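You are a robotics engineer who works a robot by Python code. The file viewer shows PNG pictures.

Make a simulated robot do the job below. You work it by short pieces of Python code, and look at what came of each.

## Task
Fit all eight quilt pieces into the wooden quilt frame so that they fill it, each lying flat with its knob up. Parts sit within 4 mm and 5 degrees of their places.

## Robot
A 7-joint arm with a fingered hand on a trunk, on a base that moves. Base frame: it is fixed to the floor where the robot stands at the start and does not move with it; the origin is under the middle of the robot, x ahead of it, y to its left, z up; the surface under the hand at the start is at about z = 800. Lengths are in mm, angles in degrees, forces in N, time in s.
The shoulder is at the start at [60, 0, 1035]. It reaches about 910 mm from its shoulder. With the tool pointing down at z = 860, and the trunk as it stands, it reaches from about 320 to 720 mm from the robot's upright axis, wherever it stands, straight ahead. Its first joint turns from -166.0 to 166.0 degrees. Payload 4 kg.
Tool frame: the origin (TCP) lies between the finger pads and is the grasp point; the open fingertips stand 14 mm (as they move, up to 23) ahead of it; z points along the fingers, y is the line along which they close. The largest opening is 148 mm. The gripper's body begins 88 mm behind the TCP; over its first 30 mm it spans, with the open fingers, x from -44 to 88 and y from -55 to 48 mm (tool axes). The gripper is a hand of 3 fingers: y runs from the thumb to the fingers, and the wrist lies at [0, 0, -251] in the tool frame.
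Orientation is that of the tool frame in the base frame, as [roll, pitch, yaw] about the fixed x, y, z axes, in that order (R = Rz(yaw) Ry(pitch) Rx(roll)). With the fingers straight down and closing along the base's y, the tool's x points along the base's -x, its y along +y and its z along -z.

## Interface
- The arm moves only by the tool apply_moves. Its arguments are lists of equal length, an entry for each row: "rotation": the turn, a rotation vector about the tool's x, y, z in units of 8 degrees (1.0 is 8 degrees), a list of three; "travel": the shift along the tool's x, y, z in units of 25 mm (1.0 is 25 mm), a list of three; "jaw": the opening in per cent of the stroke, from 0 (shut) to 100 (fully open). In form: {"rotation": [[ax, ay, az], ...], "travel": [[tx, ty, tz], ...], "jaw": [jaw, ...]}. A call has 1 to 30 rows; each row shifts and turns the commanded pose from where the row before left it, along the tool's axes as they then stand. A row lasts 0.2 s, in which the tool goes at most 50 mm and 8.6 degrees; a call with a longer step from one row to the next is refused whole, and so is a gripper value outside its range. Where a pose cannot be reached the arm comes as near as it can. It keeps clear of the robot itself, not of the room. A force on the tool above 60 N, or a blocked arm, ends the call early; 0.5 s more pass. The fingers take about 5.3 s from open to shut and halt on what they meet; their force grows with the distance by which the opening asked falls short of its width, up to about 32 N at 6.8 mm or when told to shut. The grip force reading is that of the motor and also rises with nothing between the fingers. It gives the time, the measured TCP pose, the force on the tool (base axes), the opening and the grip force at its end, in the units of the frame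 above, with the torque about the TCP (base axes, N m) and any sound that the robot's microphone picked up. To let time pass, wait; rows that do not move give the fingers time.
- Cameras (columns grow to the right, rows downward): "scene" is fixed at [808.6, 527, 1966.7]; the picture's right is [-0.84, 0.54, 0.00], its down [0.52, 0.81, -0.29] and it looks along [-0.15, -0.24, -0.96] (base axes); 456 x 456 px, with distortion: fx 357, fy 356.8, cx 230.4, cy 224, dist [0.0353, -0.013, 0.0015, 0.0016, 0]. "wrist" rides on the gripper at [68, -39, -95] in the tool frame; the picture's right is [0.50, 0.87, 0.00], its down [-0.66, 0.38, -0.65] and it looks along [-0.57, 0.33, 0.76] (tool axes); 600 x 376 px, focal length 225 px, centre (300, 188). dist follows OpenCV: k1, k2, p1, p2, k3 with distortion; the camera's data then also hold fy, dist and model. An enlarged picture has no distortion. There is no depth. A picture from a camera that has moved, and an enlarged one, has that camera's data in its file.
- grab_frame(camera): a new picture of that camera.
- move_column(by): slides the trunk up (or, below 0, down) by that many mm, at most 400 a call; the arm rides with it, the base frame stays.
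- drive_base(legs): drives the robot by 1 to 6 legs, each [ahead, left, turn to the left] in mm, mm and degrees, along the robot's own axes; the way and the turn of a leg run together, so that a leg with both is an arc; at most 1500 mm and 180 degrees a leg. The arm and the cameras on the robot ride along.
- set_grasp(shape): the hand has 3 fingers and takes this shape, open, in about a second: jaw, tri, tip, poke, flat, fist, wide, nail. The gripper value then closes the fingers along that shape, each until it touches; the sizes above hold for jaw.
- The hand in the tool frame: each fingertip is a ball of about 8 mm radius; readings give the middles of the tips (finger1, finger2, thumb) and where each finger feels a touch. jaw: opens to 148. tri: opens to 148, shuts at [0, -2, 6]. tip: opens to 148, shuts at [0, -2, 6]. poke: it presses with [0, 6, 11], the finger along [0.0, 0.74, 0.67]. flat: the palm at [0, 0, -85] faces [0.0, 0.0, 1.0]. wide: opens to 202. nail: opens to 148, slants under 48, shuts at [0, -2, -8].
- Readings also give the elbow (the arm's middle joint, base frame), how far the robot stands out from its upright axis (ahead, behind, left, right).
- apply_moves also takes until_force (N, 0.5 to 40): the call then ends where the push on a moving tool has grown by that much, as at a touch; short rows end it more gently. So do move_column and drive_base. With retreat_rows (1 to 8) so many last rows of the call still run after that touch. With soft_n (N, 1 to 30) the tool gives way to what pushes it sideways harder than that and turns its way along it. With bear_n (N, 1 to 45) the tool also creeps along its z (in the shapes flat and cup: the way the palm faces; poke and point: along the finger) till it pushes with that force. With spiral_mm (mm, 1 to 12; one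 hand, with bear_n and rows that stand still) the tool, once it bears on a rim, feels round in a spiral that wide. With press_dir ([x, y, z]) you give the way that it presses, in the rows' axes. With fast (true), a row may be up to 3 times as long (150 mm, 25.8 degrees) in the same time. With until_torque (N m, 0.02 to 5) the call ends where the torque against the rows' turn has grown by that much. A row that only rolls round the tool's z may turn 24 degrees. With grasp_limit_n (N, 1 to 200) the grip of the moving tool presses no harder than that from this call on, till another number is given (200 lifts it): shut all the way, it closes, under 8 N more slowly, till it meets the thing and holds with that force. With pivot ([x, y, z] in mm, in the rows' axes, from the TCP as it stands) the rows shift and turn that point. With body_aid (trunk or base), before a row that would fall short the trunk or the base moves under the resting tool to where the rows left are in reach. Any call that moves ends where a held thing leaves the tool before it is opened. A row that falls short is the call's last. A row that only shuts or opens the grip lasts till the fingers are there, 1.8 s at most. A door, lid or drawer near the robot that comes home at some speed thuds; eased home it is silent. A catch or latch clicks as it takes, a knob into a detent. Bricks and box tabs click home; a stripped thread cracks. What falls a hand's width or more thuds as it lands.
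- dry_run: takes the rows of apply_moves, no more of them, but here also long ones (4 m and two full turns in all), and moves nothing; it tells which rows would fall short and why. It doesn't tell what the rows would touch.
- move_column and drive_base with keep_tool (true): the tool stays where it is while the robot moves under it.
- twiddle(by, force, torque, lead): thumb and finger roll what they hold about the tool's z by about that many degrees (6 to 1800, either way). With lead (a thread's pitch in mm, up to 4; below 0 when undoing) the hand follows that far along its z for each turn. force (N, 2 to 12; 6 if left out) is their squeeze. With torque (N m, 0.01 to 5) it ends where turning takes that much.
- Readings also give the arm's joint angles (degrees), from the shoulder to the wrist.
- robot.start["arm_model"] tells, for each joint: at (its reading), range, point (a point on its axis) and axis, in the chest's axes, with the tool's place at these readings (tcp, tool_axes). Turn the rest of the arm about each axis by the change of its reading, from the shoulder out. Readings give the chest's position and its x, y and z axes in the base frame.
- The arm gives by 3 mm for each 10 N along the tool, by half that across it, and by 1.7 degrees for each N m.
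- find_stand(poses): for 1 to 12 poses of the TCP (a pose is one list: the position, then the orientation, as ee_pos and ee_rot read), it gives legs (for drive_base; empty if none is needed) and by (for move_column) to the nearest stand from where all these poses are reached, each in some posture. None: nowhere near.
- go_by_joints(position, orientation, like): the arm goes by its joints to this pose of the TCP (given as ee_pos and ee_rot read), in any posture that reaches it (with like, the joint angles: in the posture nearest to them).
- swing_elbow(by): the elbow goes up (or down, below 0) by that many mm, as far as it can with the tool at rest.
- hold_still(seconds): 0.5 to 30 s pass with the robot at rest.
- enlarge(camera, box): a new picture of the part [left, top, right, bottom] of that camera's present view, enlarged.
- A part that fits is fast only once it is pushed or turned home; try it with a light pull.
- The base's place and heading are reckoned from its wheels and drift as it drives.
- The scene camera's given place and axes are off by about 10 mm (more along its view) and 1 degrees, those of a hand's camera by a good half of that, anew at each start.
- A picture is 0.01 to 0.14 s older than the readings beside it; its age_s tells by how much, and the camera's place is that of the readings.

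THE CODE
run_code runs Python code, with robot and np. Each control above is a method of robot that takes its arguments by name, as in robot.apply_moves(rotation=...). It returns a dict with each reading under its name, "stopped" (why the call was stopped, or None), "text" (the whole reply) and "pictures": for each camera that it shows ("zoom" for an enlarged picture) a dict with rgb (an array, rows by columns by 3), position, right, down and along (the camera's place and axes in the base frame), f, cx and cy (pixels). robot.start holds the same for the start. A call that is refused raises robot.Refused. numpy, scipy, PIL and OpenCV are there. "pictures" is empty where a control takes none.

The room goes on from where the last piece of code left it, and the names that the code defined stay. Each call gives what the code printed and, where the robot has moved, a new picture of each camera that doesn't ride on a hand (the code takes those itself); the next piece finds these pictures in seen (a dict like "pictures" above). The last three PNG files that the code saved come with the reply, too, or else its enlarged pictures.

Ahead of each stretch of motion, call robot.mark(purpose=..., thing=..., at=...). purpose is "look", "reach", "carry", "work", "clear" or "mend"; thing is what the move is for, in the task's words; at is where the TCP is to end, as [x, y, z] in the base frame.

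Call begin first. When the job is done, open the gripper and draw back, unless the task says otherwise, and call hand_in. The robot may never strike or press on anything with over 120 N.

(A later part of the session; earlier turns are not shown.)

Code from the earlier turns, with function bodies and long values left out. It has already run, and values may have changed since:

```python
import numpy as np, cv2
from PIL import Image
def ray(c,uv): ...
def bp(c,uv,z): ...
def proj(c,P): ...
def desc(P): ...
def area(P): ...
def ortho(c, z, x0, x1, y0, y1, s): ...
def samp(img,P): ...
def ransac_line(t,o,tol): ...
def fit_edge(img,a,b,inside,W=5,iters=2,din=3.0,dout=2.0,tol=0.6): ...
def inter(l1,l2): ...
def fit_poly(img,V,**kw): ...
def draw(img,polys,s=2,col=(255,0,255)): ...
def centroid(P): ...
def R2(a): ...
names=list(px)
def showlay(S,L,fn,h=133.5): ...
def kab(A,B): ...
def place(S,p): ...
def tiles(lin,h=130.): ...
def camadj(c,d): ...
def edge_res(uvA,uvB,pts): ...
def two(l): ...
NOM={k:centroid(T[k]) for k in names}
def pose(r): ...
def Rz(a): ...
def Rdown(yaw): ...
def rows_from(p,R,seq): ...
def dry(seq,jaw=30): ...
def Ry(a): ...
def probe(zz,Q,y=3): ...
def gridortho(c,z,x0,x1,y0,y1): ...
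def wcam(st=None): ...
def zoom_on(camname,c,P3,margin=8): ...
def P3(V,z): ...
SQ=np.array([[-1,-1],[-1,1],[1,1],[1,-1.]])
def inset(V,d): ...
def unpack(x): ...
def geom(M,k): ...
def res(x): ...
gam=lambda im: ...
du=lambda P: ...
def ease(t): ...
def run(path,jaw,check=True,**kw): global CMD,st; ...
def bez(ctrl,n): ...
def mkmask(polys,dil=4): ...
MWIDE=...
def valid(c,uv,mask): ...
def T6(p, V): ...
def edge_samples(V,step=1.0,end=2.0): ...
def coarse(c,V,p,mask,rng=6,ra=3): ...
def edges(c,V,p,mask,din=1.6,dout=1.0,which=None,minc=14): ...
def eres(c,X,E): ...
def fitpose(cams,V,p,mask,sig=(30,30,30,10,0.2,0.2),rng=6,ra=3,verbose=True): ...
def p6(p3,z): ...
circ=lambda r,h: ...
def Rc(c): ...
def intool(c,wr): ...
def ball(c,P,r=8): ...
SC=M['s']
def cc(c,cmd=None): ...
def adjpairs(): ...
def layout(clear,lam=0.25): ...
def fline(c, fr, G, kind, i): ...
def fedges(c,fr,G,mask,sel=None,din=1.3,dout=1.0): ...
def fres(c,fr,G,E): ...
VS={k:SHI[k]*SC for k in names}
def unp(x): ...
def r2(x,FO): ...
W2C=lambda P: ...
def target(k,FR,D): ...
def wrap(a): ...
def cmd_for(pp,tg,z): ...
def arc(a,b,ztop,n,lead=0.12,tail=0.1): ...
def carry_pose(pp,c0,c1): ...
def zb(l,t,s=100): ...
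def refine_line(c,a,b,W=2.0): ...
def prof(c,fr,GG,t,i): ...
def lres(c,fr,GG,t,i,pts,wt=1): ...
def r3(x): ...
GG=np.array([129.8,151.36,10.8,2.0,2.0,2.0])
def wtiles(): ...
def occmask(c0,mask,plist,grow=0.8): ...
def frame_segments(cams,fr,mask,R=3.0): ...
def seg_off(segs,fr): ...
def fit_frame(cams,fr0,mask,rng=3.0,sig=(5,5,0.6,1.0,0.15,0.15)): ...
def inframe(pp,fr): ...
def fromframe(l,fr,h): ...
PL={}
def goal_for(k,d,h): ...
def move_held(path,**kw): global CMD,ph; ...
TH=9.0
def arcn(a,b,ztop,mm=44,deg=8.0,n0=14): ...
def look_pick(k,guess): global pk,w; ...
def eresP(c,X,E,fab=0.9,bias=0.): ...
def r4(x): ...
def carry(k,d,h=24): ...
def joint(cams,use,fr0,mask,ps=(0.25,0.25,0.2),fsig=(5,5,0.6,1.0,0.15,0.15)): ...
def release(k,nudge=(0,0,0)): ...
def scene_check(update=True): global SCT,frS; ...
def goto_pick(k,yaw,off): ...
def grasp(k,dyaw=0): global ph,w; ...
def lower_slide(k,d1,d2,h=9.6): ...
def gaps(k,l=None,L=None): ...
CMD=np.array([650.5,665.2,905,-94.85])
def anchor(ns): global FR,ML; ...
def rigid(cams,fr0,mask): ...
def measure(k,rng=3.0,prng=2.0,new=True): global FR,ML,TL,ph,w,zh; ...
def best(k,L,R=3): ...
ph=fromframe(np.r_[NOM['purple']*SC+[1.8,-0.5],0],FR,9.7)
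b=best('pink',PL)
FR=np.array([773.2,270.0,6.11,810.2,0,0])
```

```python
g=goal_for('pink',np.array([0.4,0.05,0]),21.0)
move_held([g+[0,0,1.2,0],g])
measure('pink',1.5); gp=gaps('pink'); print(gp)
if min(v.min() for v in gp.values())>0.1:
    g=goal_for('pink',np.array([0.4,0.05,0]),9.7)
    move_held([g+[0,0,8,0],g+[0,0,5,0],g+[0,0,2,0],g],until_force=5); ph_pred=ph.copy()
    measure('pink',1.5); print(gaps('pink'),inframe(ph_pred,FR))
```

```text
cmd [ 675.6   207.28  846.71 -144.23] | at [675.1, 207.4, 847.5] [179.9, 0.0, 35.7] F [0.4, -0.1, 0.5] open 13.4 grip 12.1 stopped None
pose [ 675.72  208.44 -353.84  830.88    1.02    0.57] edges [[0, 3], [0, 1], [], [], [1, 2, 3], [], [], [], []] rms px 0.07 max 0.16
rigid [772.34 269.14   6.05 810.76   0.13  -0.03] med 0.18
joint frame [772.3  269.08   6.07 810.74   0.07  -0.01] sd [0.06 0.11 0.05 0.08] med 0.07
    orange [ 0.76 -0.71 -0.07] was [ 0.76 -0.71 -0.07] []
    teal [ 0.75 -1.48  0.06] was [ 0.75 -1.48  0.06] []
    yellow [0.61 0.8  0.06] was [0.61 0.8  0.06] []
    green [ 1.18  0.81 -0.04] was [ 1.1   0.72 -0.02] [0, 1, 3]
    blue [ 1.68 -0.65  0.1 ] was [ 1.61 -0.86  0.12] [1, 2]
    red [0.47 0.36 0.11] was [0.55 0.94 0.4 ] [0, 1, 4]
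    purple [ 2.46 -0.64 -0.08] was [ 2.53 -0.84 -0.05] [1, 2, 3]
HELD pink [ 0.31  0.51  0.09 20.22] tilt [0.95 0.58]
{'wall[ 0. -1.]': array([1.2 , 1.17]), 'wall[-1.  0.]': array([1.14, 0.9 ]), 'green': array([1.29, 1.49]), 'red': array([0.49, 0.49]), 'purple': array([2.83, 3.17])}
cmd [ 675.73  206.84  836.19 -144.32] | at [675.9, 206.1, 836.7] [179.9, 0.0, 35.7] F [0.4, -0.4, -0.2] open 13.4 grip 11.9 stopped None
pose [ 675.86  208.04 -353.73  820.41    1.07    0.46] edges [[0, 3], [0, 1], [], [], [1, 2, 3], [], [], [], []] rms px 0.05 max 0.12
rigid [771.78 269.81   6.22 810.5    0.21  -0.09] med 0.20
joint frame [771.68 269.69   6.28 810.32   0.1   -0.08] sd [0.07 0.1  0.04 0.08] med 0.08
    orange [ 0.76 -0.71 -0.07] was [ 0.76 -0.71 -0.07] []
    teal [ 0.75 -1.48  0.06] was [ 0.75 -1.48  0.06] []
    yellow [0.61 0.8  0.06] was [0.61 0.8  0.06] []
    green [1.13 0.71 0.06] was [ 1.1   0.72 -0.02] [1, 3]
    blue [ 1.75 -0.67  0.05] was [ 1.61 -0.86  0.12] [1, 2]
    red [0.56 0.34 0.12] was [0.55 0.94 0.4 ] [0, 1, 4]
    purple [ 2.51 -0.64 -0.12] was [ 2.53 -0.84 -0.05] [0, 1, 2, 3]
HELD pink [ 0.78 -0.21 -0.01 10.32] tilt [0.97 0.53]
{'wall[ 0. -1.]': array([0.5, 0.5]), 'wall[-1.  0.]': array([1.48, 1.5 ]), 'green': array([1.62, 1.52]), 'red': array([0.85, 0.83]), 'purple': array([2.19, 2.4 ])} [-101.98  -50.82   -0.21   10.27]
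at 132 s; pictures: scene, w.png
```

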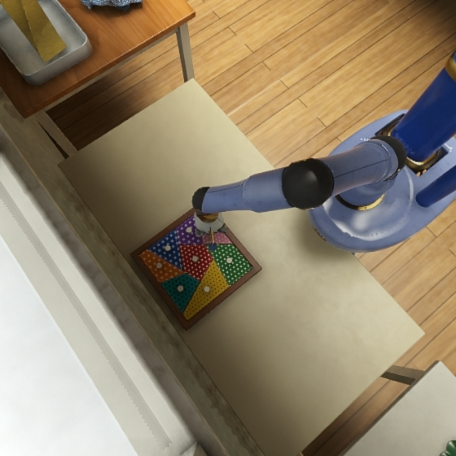

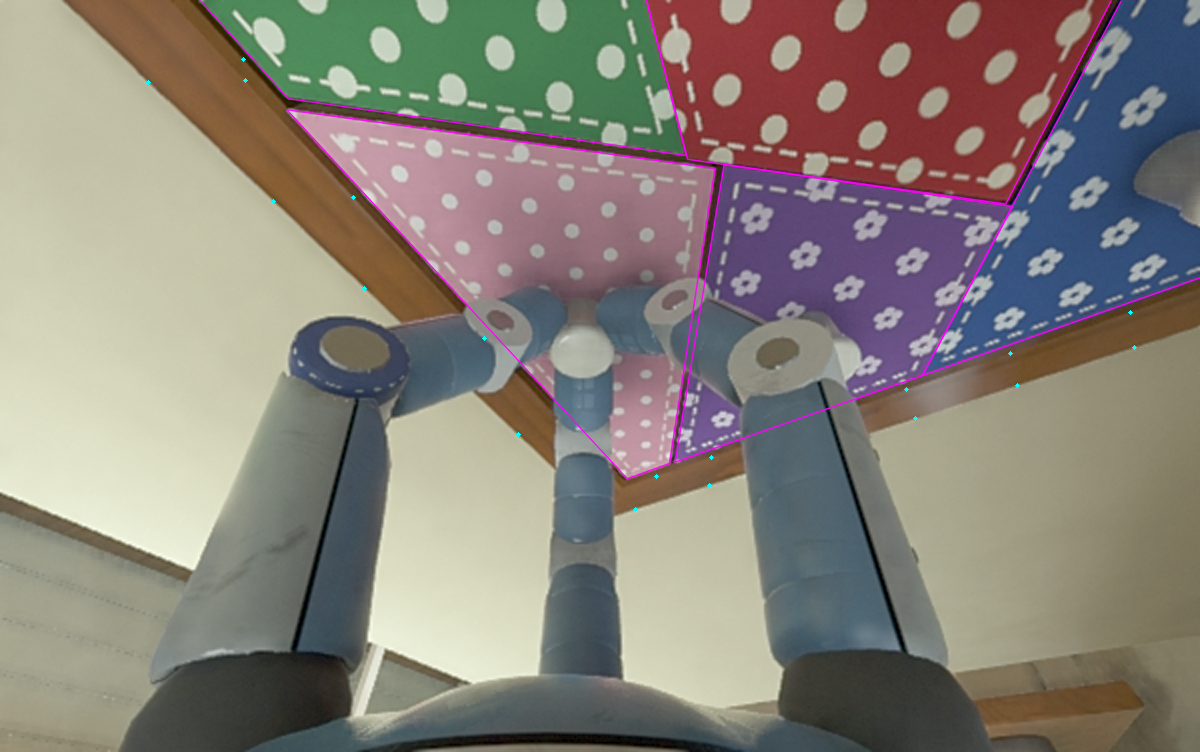

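```python
release('pink',(0,0,-0.7))
goal=np.array([580,340,1010,-100.])
robot.mark(purpose='clear',thing='quilt frame',at=goal[:3].tolist())
run(bez([CMD,CMD+[0,0,70,0],CMD+[0,0,150,0],goal],16),[28]*4+[100]*12)
scene_check()
for k in names:
    d=PL[k]-np.r_[NOM[k]*SC,0]; print(k,'off %.1f mm, %.1f deg'%(np.hypot(*d[:2]),d[2]))
w=wcam(); zf_=cc(zoom_on('wrist',cc(w),T6(FR,P3(SQ*GG[1],9)),10))
Image.fromarray(draw(gam(zf_['rgb']),[])).save('a.png')
```

```text
cmd [ 675.73  206.84  837.99 -144.32] | at [673.0, 206.0, 838.4] [179.9, 0.0, 35.7] F [-0.2, 0.7, 0.2] open 43.2 grip 0.1 stopped None
cmd [ 580.  340. 1010. -100.] | at [578.9, 339.0, 1010.0] [179.6, 0.1, 80.1] F [0.6, 0.1, -1.4] open 146.4 grip 0.2 stopped None
frame [775.21 271.21   6.2  810.06  -0.17  -0.01] n 179 of 195 sides [49, 40, 50, 40] rms 0.32 sd [0.02 0.03 0.01 0.1  0.05 0.02]
joint frame [775.19 271.19   6.21 810.1   -0.22  -0.01] sd [0.02 0.03 0.01 0.07] med 0.11
    orange [ 0.78 -0.72 -0.06] was [ 0.76 -0.71 -0.07] [0, 1, 2, 3]
    teal [ 0.77 -1.48  0.07] was [ 0.75 -1.48  0.06] [0, 1, 2, 3]
    yellow [0.61 0.81 0.06] was [0.61 0.8  0.06] [0, 1, 2, 3]
    green [ 1.08  0.67 -0.04] was [ 1.1   0.72 -0.02] [0, 1, 2, 3]
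    blue [ 1.62 -0.87  0.12] was [ 1.61 -0.86  0.12] [0, 1, 2]
    red [0.55 0.95 0.38] was [0.55 0.94 0.4 ] [0, 1, 2, 3, 4]
    purple [ 2.4  -0.81 -0.06] was [ 2.53 -0.84 -0.05] [0, 1, 2, 3]
    pink [ 0.79 -0.63  0.07] was [ 0.78 -0.21 -0.01] [0, 1, 2, 3]
orange off 1.1 mm, -0.1 deg
teal off 1.7 mm, 0.1 deg
pink off 1.0 mm, 0.1 deg
yellow off 1.0 mm, 0.1 deg
red off 1.1 mm, 0.4 deg
green off 1.3 mm, -0.0 deg
blue off 1.8 mm, 0.1 deg
purple off 2.5 mm, -0.1 deg
at 137 s; pictures: scene, s.png, a.png
```

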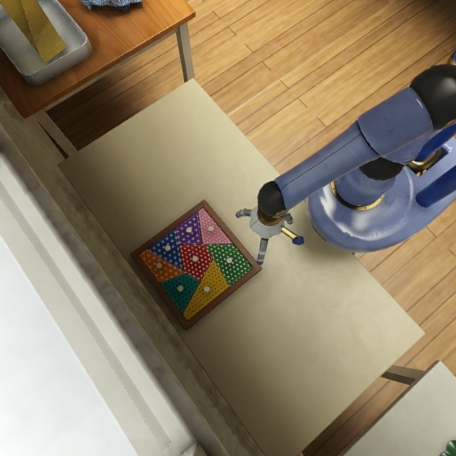

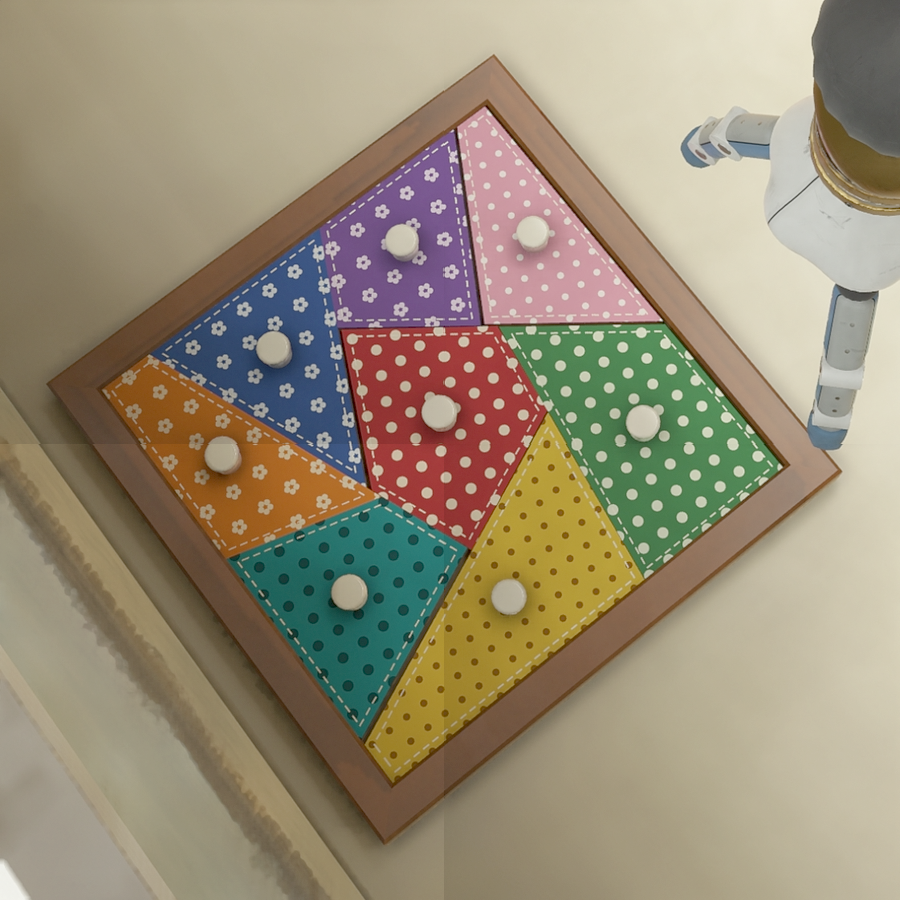

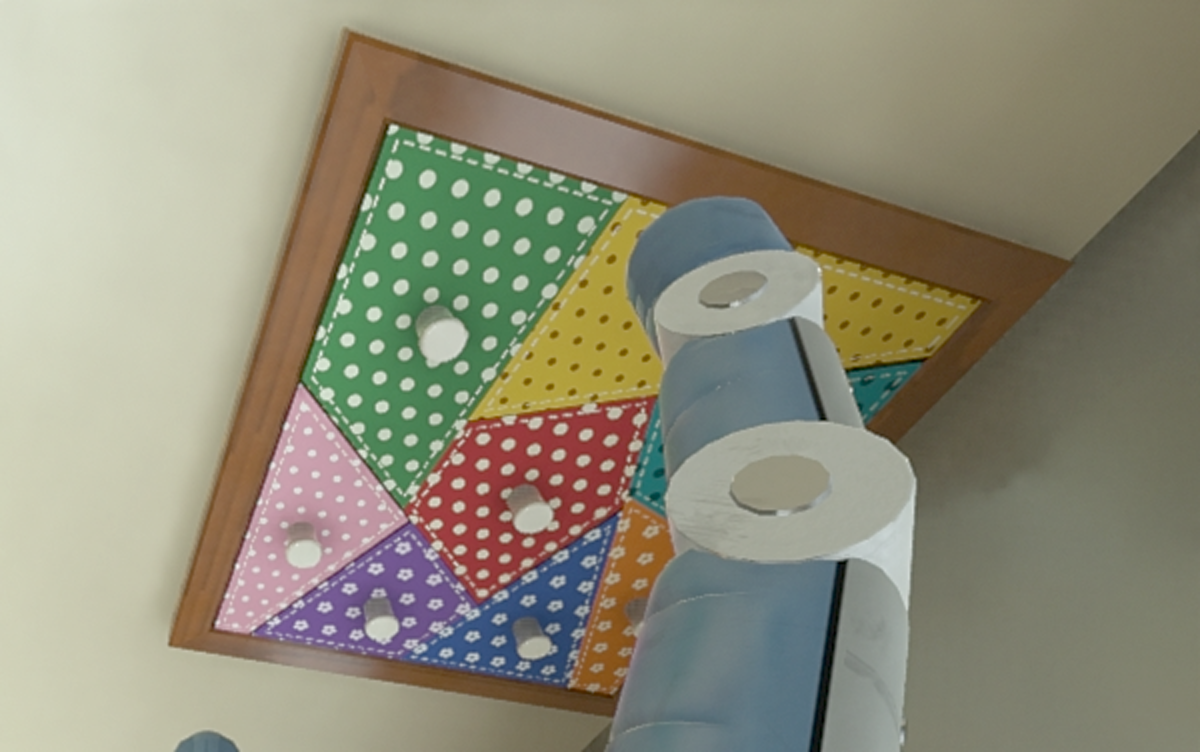

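```python
TL=[cc(c) for c in wtiles()]; c0=cc(w)
f_,use=fit_frame(TL,np.r_[FR[:4],0,0],occmask(c0,MWIDE,[(q,fromframe(PL[q],FR,TH)) for q in PL],0.3),4.0)
f_=rigid(TL,f_,MWIDE)
for q in names:
    pq,E=fitpose(TL,VS[q],fromframe(PL[q],f_,TH),MWIDE,sig=(.1,.1,.1,3,.5,.5),rng=0,verbose=False)
    print(q,'top above floor %.1f'%inframe(pq,f_)[3],'tilt',pq[4:]-f_[4:],sorted(set(e[0] for x in E for e in x)))
z_=robot.enlarge(camera='wrist',box=[290,130,480,249])['pictures']['zoom']; Image.fromarray(draw(gam(z_['rgb']),[])).save('a.png')
```

```text
frame [772.09 270.09   6.12 810.48   0.12   0.09] n 50 of 50 sides [18, 20, 3, 9] rms 0.14 sd [0.07 0.03 0.01 0.13 0.05 0.06]
rigid [772.01 270.06   6.09 810.45   0.03   0.04] med 0.09
orange top above floor 8.9 tilt [ 0.02 -0.01] [0, 1, 2, 3]
teal top above floor 8.8 tilt [0.23 0.11] [0, 1, 2, 3]
pink top above floor 8.9 tilt [-0.05 -0.15] [0, 1, 2, 3]
yellow top above floor 9.0 tilt [0.03 0.01] [0, 1, 2, 3]
red top above floor 9.2 tilt [-0.59 -0.34] [0, 1, 2, 3, 4]
green top above floor 9.2 tilt [-0.01 -0.05] [0, 1, 2, 3]
blue top above floor 8.9 tilt [-0.02  0.04] [0, 1, 2]
purple top above floor 7.8 tilt [-1.52 -0.58] [0, 1, 2, 3]
at 137 s; pictures: a.png
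```

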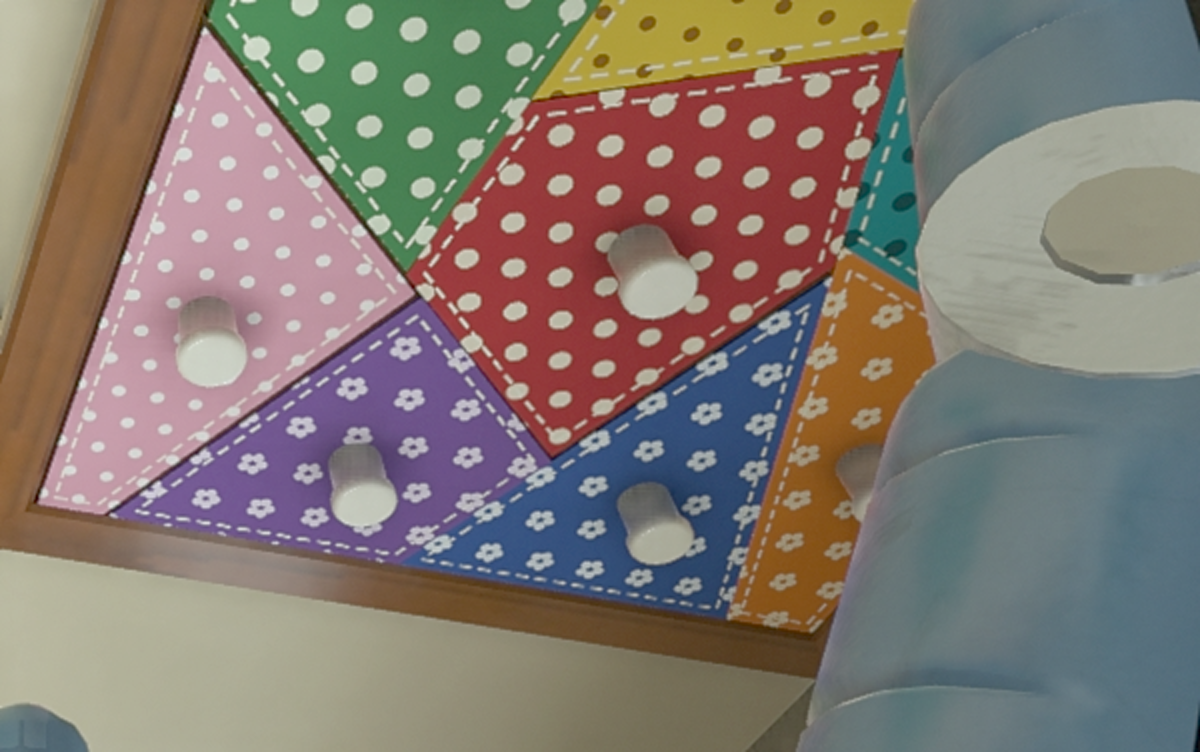

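Request:
hand_in()

```text
Handed in.
```

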